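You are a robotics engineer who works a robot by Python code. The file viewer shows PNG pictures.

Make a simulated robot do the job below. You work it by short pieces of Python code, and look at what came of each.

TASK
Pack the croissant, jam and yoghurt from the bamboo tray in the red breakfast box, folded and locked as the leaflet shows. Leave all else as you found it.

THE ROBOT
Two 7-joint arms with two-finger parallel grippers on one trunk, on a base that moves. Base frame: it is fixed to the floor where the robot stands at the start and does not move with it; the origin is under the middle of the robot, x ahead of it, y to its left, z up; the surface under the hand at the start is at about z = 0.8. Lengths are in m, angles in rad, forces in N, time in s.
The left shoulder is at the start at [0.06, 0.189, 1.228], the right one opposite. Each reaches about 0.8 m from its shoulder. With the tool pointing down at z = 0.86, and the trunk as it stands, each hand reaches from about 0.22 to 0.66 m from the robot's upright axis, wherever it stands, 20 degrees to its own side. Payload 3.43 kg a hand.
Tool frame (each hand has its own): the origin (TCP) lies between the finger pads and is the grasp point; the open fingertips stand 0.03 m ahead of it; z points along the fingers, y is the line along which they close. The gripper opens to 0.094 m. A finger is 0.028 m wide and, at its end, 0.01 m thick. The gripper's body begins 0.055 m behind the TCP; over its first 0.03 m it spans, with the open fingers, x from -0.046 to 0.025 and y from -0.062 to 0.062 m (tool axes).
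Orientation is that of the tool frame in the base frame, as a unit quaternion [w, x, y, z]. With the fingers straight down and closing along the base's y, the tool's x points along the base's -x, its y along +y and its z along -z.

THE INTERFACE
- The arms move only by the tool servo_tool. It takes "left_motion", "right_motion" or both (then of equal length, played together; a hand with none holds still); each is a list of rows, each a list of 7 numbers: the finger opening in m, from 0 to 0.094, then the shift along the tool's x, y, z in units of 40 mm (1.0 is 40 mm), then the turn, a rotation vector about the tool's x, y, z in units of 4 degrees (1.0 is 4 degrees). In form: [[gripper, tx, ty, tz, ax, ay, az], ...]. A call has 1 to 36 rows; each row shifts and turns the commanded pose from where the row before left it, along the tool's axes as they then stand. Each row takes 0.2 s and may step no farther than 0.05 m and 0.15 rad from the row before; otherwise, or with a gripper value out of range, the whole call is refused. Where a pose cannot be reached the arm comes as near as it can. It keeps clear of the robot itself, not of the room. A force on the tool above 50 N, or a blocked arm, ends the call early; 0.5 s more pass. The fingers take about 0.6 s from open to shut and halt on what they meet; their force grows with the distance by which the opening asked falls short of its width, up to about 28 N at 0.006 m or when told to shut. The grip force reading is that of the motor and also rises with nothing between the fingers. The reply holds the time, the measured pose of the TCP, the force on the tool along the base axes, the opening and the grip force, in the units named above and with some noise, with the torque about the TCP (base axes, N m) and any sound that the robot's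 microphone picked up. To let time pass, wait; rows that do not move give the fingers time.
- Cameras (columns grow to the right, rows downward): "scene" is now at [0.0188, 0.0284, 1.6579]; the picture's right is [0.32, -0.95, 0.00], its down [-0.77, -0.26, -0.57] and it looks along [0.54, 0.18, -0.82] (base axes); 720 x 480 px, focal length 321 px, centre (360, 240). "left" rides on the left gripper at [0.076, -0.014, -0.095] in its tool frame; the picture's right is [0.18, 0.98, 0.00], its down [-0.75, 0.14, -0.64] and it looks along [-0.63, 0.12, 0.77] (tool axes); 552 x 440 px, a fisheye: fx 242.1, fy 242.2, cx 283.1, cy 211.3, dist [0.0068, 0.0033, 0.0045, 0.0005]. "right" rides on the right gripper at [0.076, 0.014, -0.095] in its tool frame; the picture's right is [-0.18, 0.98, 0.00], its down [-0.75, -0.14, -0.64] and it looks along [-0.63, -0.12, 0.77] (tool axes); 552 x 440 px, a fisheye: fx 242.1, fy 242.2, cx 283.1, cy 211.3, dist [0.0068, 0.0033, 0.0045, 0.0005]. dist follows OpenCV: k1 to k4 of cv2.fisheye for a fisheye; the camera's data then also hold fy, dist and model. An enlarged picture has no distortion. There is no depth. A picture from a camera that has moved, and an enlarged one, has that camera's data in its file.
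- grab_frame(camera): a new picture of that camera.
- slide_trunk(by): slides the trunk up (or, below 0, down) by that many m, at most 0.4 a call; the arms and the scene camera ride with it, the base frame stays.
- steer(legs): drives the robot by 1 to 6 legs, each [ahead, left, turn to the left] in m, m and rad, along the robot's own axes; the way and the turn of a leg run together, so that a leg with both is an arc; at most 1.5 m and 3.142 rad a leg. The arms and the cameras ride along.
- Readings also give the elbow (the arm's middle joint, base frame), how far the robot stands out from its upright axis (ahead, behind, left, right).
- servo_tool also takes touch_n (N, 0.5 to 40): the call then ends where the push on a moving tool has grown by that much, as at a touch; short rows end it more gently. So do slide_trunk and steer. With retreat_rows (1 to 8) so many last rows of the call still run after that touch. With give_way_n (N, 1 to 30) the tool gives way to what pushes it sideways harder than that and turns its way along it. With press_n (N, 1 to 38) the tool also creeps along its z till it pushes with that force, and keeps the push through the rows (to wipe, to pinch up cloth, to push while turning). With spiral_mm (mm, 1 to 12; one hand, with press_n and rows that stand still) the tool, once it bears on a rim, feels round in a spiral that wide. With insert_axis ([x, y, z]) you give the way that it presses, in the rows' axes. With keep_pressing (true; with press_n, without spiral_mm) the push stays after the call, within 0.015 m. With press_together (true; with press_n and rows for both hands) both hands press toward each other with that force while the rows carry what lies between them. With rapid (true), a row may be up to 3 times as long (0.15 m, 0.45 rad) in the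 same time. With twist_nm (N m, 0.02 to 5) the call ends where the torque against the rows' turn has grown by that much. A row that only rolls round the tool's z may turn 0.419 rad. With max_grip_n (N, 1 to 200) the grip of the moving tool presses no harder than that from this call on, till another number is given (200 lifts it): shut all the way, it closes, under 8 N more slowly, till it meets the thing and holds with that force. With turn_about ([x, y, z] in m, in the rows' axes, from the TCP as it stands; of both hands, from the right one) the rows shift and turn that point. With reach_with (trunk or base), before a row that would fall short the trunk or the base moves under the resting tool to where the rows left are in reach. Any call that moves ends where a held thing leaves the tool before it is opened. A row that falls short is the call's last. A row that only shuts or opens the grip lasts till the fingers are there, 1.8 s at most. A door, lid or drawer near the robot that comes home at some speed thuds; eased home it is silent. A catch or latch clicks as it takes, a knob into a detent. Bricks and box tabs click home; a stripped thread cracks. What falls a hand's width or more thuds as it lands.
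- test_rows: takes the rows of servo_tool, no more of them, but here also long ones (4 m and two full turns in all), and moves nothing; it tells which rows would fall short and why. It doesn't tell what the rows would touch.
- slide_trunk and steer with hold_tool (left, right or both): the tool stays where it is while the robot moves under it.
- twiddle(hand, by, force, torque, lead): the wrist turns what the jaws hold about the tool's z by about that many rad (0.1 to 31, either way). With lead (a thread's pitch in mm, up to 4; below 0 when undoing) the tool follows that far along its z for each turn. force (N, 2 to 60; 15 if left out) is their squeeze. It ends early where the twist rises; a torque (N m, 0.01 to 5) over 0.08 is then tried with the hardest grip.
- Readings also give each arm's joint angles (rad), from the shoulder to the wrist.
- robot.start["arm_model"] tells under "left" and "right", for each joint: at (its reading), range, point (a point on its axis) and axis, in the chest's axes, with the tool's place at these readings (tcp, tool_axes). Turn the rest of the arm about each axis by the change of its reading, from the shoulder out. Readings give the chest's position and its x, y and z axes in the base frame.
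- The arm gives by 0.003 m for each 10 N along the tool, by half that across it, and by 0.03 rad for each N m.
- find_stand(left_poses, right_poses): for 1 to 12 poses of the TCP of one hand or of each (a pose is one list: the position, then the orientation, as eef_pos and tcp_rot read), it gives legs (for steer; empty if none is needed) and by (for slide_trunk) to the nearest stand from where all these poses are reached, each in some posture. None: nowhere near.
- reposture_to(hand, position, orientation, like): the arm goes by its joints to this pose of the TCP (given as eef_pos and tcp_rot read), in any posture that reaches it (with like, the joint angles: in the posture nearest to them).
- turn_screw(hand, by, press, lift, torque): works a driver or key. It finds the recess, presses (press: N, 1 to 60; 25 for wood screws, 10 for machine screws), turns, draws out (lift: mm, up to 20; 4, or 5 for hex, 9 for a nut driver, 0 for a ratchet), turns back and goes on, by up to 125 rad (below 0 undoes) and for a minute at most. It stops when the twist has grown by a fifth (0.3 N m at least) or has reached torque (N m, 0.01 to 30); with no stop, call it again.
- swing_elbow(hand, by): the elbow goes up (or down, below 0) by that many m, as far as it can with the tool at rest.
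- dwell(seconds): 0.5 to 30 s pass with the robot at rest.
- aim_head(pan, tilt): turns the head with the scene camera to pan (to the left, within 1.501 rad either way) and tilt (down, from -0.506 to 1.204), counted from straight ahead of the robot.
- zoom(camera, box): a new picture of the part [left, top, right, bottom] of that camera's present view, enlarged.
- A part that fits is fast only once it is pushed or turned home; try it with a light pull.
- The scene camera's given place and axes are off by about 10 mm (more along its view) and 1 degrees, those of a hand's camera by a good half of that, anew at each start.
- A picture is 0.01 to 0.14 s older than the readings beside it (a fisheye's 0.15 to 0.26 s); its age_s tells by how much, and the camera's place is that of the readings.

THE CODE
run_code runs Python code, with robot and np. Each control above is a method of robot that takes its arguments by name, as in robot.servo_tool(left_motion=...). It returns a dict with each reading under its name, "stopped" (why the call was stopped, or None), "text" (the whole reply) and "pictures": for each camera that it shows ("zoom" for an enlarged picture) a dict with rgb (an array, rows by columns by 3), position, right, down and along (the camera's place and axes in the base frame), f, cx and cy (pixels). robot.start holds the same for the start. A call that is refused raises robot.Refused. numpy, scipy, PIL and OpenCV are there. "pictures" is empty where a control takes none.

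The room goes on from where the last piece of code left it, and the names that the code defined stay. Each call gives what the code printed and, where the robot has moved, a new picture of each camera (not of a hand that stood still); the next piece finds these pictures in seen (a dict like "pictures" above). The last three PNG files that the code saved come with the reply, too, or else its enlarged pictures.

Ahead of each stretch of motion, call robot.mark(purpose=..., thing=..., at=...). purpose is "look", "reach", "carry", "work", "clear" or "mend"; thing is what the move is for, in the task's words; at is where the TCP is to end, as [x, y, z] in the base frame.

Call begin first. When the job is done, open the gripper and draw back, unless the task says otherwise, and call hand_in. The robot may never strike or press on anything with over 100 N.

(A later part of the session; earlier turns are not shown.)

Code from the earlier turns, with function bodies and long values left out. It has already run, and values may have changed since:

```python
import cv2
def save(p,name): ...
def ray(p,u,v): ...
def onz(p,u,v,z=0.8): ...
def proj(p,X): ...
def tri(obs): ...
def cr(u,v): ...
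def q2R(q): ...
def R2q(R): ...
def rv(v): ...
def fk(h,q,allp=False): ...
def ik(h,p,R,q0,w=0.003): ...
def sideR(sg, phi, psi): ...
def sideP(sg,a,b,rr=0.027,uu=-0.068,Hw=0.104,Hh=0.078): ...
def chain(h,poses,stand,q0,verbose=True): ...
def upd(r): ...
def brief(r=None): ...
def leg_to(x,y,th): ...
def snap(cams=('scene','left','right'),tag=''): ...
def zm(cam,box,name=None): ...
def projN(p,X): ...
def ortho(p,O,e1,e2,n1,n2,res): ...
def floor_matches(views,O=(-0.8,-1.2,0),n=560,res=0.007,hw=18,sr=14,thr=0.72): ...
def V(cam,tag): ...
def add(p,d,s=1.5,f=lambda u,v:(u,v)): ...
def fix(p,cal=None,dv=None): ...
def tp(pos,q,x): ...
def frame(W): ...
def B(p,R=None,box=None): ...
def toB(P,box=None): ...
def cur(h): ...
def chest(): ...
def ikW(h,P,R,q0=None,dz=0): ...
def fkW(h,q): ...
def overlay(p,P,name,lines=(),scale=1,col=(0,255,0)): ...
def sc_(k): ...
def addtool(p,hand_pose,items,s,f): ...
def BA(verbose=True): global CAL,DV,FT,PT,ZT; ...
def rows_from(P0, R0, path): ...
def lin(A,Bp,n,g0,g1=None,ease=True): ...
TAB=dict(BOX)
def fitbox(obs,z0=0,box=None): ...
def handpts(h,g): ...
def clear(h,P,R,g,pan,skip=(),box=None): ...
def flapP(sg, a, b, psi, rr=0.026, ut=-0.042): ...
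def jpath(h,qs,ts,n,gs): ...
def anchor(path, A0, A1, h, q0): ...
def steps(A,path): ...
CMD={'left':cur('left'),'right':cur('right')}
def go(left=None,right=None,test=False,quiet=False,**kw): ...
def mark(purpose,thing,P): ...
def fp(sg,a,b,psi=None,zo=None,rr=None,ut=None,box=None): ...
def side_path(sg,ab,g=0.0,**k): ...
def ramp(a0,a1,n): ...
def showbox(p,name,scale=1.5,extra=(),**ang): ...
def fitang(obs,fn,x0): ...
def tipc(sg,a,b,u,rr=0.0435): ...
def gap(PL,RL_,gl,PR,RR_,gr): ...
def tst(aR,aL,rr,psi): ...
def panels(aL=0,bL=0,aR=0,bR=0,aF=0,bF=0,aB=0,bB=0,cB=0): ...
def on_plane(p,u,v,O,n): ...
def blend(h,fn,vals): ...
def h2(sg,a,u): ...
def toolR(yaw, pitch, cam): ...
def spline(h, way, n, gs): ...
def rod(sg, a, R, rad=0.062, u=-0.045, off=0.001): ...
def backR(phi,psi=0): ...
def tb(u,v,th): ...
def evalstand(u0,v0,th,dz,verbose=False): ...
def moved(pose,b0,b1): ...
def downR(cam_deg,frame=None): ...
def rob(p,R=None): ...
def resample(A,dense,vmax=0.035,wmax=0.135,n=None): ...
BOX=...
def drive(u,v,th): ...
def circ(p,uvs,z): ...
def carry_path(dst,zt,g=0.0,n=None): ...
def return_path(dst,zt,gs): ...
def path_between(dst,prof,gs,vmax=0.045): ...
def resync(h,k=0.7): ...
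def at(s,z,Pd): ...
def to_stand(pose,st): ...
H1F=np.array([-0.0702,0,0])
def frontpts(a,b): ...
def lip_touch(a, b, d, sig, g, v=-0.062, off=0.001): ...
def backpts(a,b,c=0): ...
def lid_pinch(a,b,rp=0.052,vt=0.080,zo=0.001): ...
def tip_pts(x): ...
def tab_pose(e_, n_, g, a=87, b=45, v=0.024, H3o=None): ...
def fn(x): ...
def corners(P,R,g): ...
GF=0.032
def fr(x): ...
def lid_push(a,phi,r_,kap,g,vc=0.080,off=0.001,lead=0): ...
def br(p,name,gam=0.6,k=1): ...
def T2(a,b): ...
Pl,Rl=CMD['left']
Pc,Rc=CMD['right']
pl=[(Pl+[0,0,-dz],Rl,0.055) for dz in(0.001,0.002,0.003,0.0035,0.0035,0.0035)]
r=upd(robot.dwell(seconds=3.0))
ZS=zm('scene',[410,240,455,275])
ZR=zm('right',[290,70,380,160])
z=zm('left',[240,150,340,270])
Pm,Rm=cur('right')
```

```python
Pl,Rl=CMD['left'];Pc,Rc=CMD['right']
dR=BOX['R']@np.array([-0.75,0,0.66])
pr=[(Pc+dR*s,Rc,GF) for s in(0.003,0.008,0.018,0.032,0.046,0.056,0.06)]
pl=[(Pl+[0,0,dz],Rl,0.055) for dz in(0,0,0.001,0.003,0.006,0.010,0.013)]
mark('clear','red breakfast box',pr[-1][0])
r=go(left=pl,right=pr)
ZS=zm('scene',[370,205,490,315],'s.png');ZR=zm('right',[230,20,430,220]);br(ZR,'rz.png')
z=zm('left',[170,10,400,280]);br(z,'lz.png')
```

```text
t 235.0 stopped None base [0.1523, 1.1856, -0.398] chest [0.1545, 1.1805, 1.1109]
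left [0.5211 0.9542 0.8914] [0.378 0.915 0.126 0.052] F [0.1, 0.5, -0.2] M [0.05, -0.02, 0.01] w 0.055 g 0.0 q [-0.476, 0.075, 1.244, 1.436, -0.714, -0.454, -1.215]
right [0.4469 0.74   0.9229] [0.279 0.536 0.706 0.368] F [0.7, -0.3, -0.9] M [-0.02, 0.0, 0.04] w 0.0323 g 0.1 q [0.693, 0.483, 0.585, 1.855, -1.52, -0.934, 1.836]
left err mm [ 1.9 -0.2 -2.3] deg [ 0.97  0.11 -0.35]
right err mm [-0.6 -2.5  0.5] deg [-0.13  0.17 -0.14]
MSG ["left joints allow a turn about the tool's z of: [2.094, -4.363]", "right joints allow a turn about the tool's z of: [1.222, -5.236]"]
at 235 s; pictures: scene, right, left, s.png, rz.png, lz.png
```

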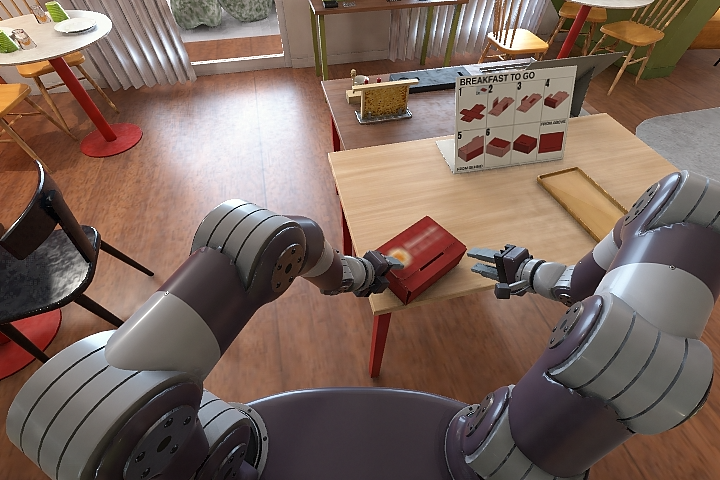

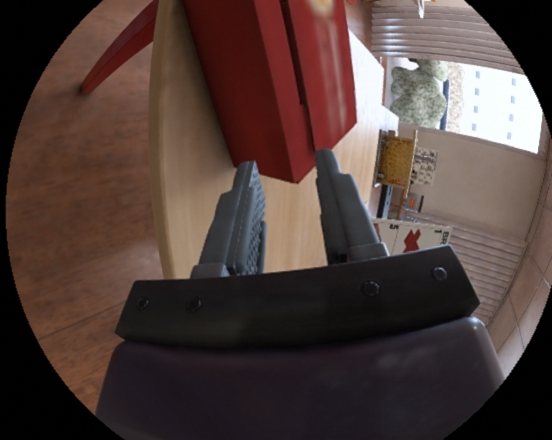

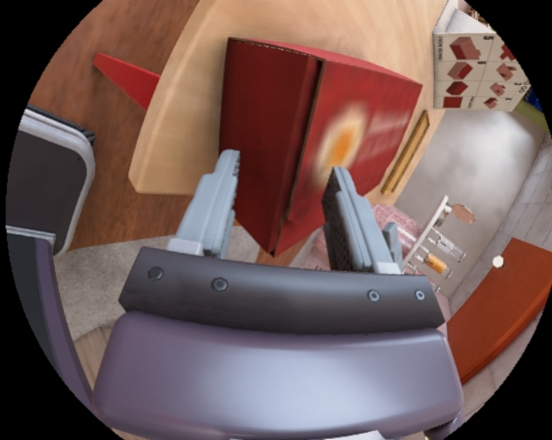

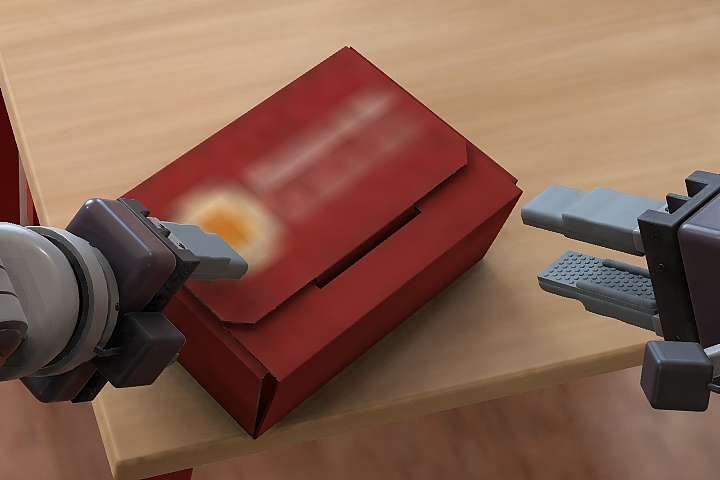

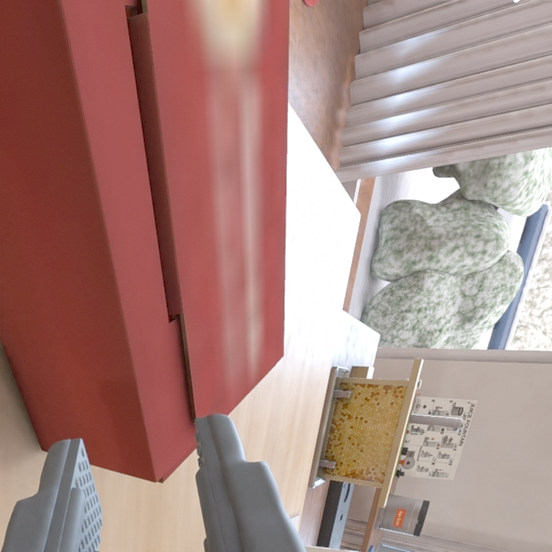

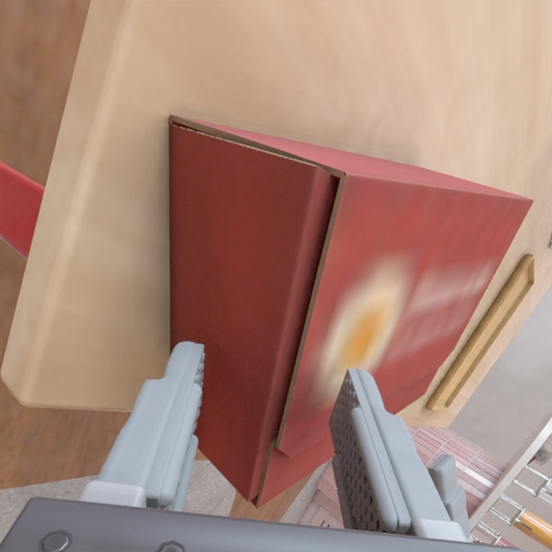

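```python
def fr(x):
    a,b,aL,aR,du,dv,yw=x
    H,e,n=frontpts(a,b);Rz=rv([0,0,yw]);T=lambda p:Rz@np.array(p)+[du,dv,0]
    L=np.radians(aL)
    return [T(H1F+[0,.1007,0]),T(H+[0,.1007,0]),T(H+[0,-.1007,0]),T(H1F+[0,-.1007,0]),T([-.068,.1007+.0763*np.cos(L),.0763*np.sin(L)]),T(H+e*.027+[0,.042,0]),T(H+e*.027+[0,-.042,0]),T([.0688,-.1007,.080])]
obs=[(ZS,255,439),(ZS,277,381),(ZS,523,192),(ZS,484,257),(ZS,263,378),(ZS,320,289),(ZS,421,211),(ZS,346,46)]
x=fitang(obs,fr,[87,90,88,88,0,0,0])
for c in[(-.0702,.1007),(-.0702,-.1007),(.0688,.1007),(.0688,-.1007)]:
    print(c,toB(B([c[0]+x[4],c[1]+x[5],0]),TAB).round(3))
save(dict(robot.start['pictures']['scene']),'s0.png')
z=zm('scene',[370,270,450,330],'s.png')
```

```text
[ 86.5614  91.9431  86.8073 617.5251  -0.0025   0.0014   0.0059] [-0.9  0.8  1.   0.3 -0.1 -1.2 -0.5  0.8 -0.  -0.  -0.5 -0.6  0.3  0.6
  0.7 -0.9]
(-0.0702, 0.1007) [-0.259  0.1    0.   ]
(-0.0702, -0.1007) [-0.175 -0.083  0.   ]
(0.0688, 0.1007) [-0.133  0.158  0.   ]
(0.0688, -0.1007) [-0.049 -0.025  0.   ]
at 235 s; pictures: s0.png, s.png
```

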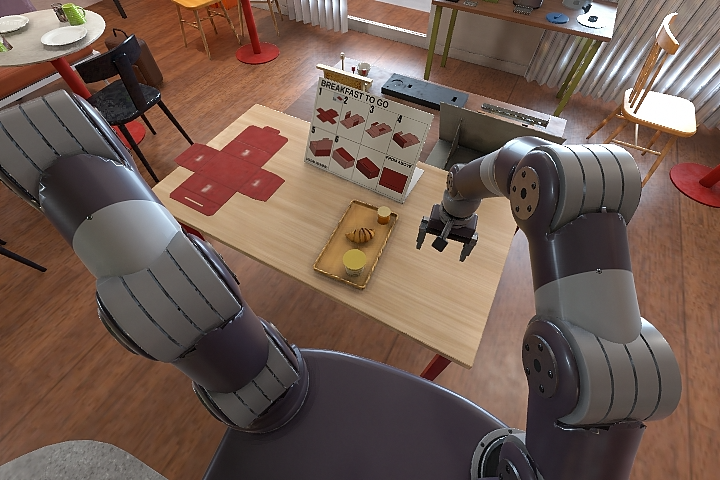

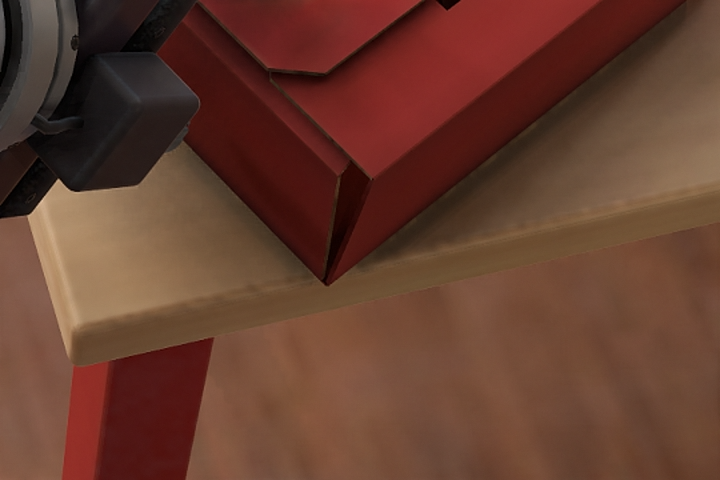

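```python
BOX=dict(o=B([x[4],x[5],0]),R=rv([0,0,x[6]])@BOX['R'])
PNc=dict(aL=87,bL=93,aR=87,bR=93,aF=86.5,bF=92,aB=90,bB=89,cB=85)
GP=0.08;Rp=toolR(0,35,'L');up=1 if Rp[2,1]>0 else -1
def pushP(u,v,z=0.04): return np.array([u,v,z])-Rp@[0,-up*GP/2,.03]
dr=np.array([0.91,-0.42])
u0,v0=-0.0735,0.04
way=[B(pushP(u0-0.035,0.02,0.058),Rp),B(pushP(u0-0.012*dr[0],v0-0.012*dr[1]),Rp)]
pr=resample(CMD['right'],spline('right',way,30,[GF,GP,GP]),vmax=0.026)
pr=[CMD['right']+(GF,)]*0+pr
push=[(*B(pushP(u0+s*dr[0],v0+s*dr[1]),Rp),GP) for s in(-0.006,0,0.006,0.014,0.024,0.034,0.043,0.05,0.053)]
Pl,Rl=CMD['left'];dL=BOX['R']@np.array([0,0.66,0.75])
pl=lin((Pl,Rl),(Pl+dL*0.11,Rl),5,0.055,0.07)
pl+= [pl[-1]]*(len(pr)+len(push)-5)
for (P,R,g),(P2,R2,g2) in zip(pr+push[:2],pl): print(toB(P).round(3),round(g,3),clear('right',P,R,g,panels(**PNc)),'|',clear('left',P2,R2,g2,panels(**PNc)),round(gap(P2,R2,g2,P,R,g),3))
print(gap(*pl[-1],*push[-1]))
t=go(left=pl,right=pr+push,test=True)
```

```text
[-0.131 -0.051  0.122] 0.043 F0:46 F1:46 R1:56 | B1:25 L0:26 F1:27 0.139
[-0.124 -0.026  0.119] 0.062 F0:43 F1:43 R1:59 | L0:43 L1:43 B1:45 0.124
[-0.117 -0.002  0.114] 0.079 F0:42 F1:43 B1:56 | L0:67 L1:67 B1:69 0.113
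[-0.11   0.021  0.107] 0.08 F0:35 F1:39 B1:47 | L0:90 L1:90 B1:92 0.11
[-0.095  0.038  0.096] 0.08 F0:21 B1:31 B2:31 | L0:106 L1:106 B1:107 0.108
[-0.086  0.045  0.09 ] 0.08 F0:13 B1:24 B2:24 | L0:106 L1:106 B1:107 0.103
[-0.081  0.043  0.09 ] 0.08 F0:7 B1:24 B2:26 | L0:106 L1:106 B1:107 0.103
[-0.075  0.04   0.09 ] 0.08 F0:2 B1:25 F1:27 | L0:106 L1:106 B1:107 0.103
0.06547117705517945
every row is in reach
at 235 s; pictures: scene
```

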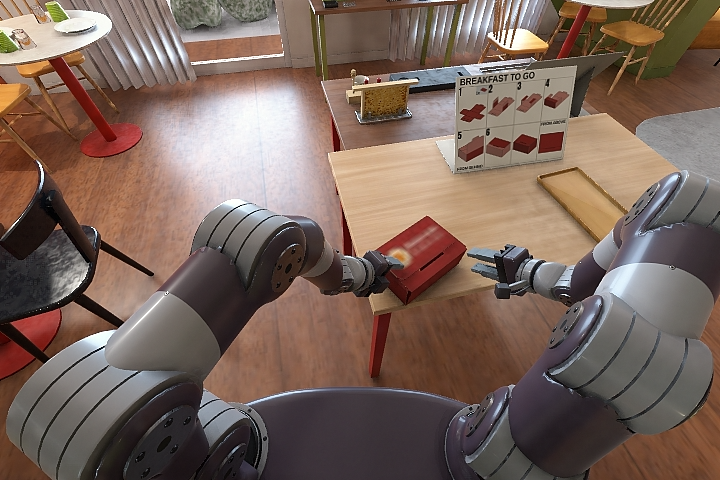

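```python
mark('reach','red breakfast box',pr[-1][0])
r=go(left=pl[:len(pr)],right=pr,quiet=True)
mark('work','red breakfast box',push[-1][0])
r=go(right=push)
Pc,Rc=CMD['right']
back=lin((Pc,Rc),(Pc+BOX['R']@np.array([-0.10,-0.04,0.08]),Rc),6,GP,0.09)
mark('clear','red breakfast box',back[-1][0])
if not r['stopped']: r=go(right=back)
ZS=zm('scene',[350,180,500,320],'s.png');ZR=zm('right',[190,20,430,260]);br(ZR,'rz.png')
```

```text
left err mm [ 1.6 -1.9 -1.2] deg [ 1.   -0.12 -0.01]
right err mm [ 1.3 -0.6 -1.2] deg [ 0.11  0.17 -0.05]
MSG ["left joints allow a turn about the tool's z of: [1.92, -4.363]", "right joints allow a turn about the tool's z of: [1.571, -4.887]"]
t 238.8 stopped None base [0.1523, 1.1856, -0.398] chest [0.1553, 1.1796, 1.1104]
left [0.4997 1.022  0.975 ] [0.378 0.915 0.127 0.055] F [0.3, 0.1, 0.4] M [0.01, 0.0, 0.01] w 0.0697 g 0.1 q [-0.365, -0.26, 1.061, 1.897, -0.958, -0.447, -1.052]
right [0.5281 0.8494 0.8887] [0.276 0.534 0.709 0.369] F [-0.6, 0.3, -0.2] M [0.0, 0.06, 0.01] w 0.0794 g 0.6 q [0.267, 0.489, 0.721, 1.85, -1.0, -0.915, 1.658]
right err mm [-0.4 -0.5 -1.5] deg [ 0.11  0.17 -0.05]
MSG ["right joints allow a turn about the tool's z of: [1.396, -5.061]"]
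t 240.7 stopped None base [0.1523, 1.1856, -0.398] chest [0.1551, 1.1794, 1.1104]
left [0.4995 1.0218 0.975 ] [0.378 0.915 0.127 0.055] F [0.2, 0.1, -0.8] M [0.0, 0.02, 0.02] w 0.0697 g 0.1 q [-0.365, -0.26, 1.061, 1.897, -0.958, -0.447, -1.052]
right [0.4402 0.7848 0.969 ] [0.279 0.532 0.709 0.369] F [0.0, -0.7, -0.1] M [0.03, 0.01, -0.01] w 0.0902 g 0.0 q [0.641, 0.29, 0.559, 2.061, -1.487, -0.923, 1.848]
right err mm [-3.4  1.2 -1.2] deg [-0.13 -0.16 -0.01]
MSG ["right joints allow a turn about the tool's z of: [1.222, -5.236]"]
at 241 s; pictures: scene, right, left, s.png, rz.png
```

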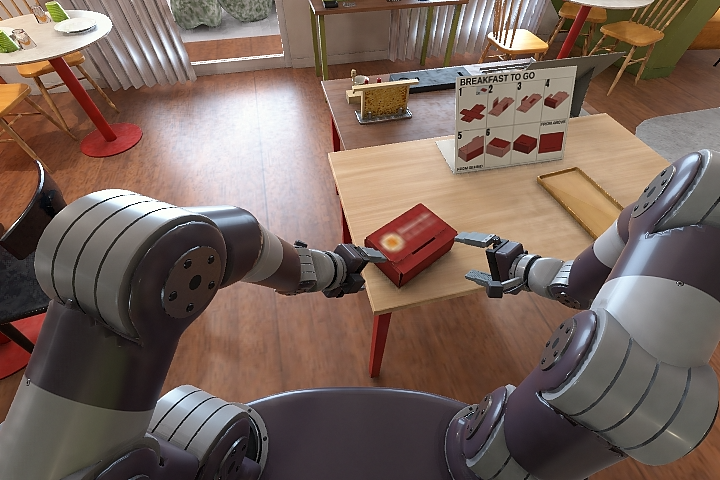

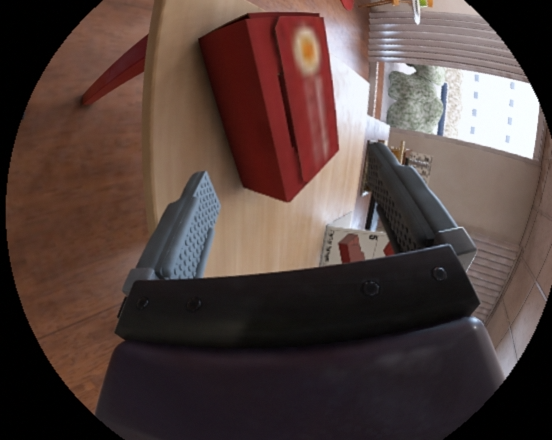

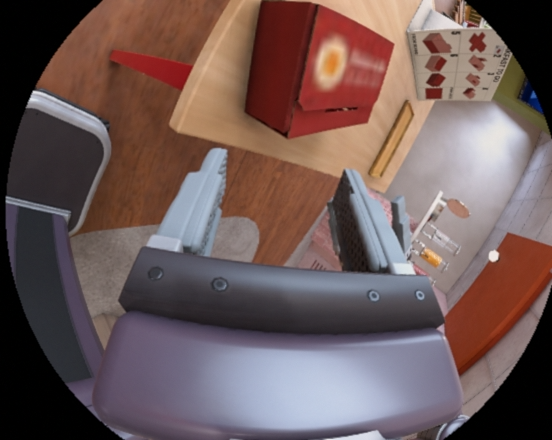

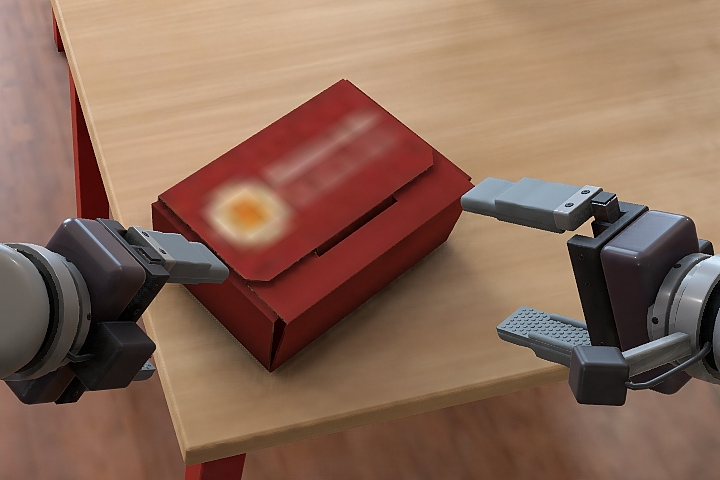

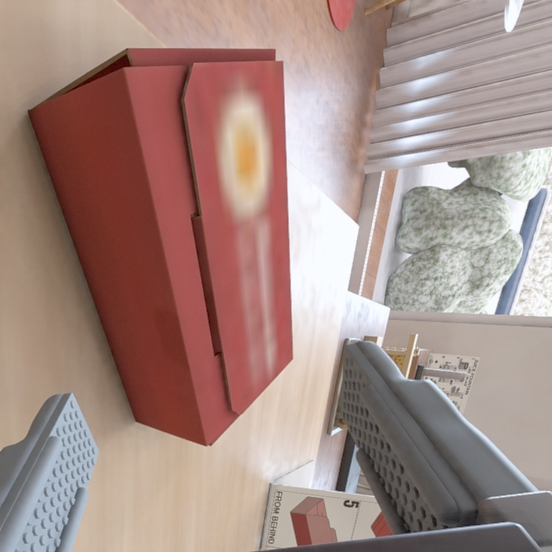

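```python
A=zm('scene',[355,195,465,295])
r=upd(robot.dwell(seconds=6.0));print([l for l in r['text'].split('\n') if 'heard' in l])
Z=zm('scene',[355,195,465,295],'s.png');ZS=Z
a,b=np.asarray(A['rgb']).astype(np.float32).mean(2),np.asarray(Z['rgb']).astype(np.float32).mean(2)
print(np.abs(cv2.GaussianBlur(a,(0,0),2)-cv2.GaussianBlur(b,(0,0),2)).max())
z=zm('scene',[430,50,670,260],'s2.png')
z=zm('left',[230,0,410,150]);br(z,'lz.png')
```

```text
[]
8.477226
at 247 s; pictures: scene, s.png, s2.png, lz.png
```

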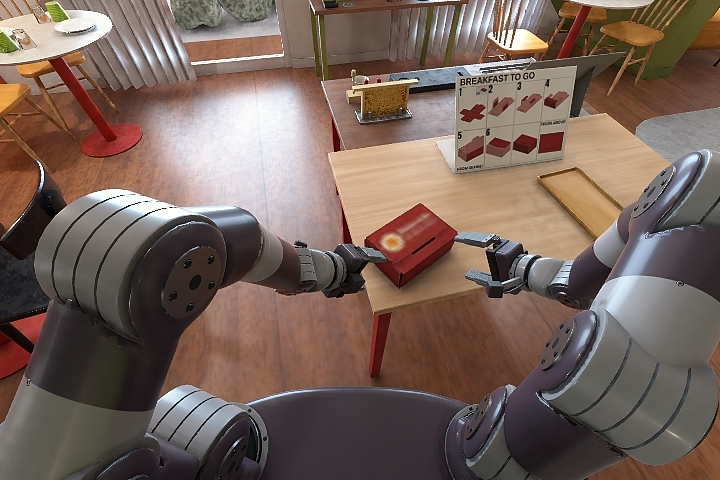

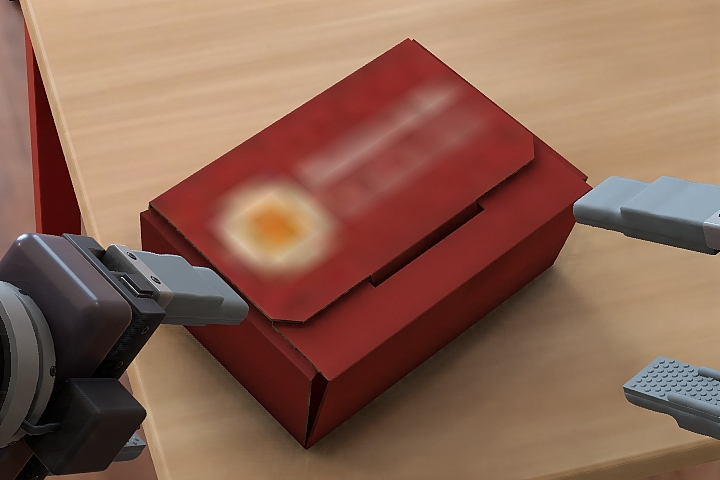

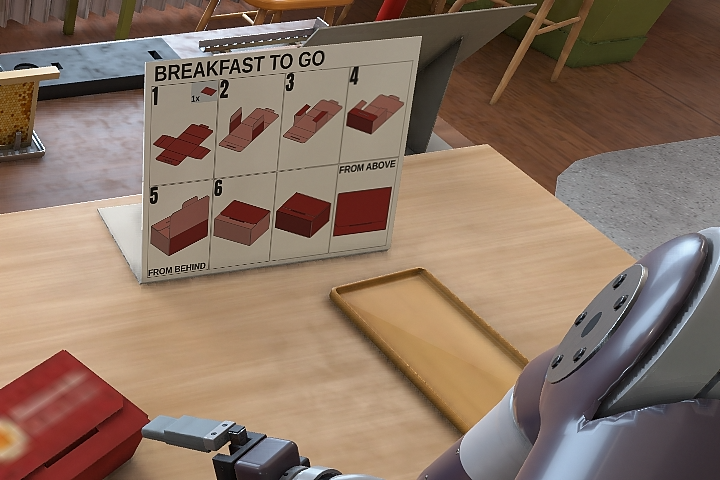

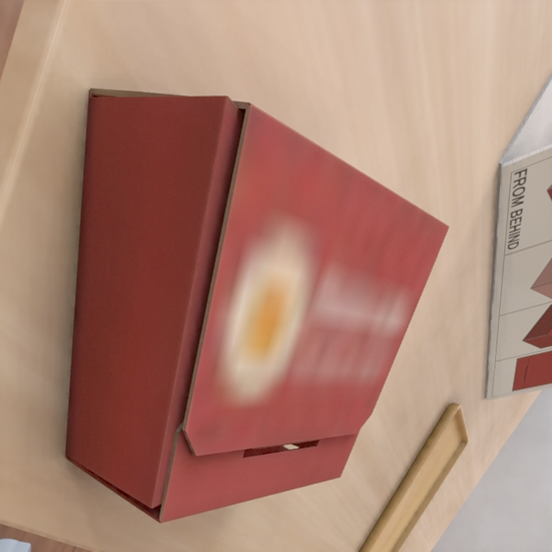

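Request:
hand_in()

```text
Handed in.
```

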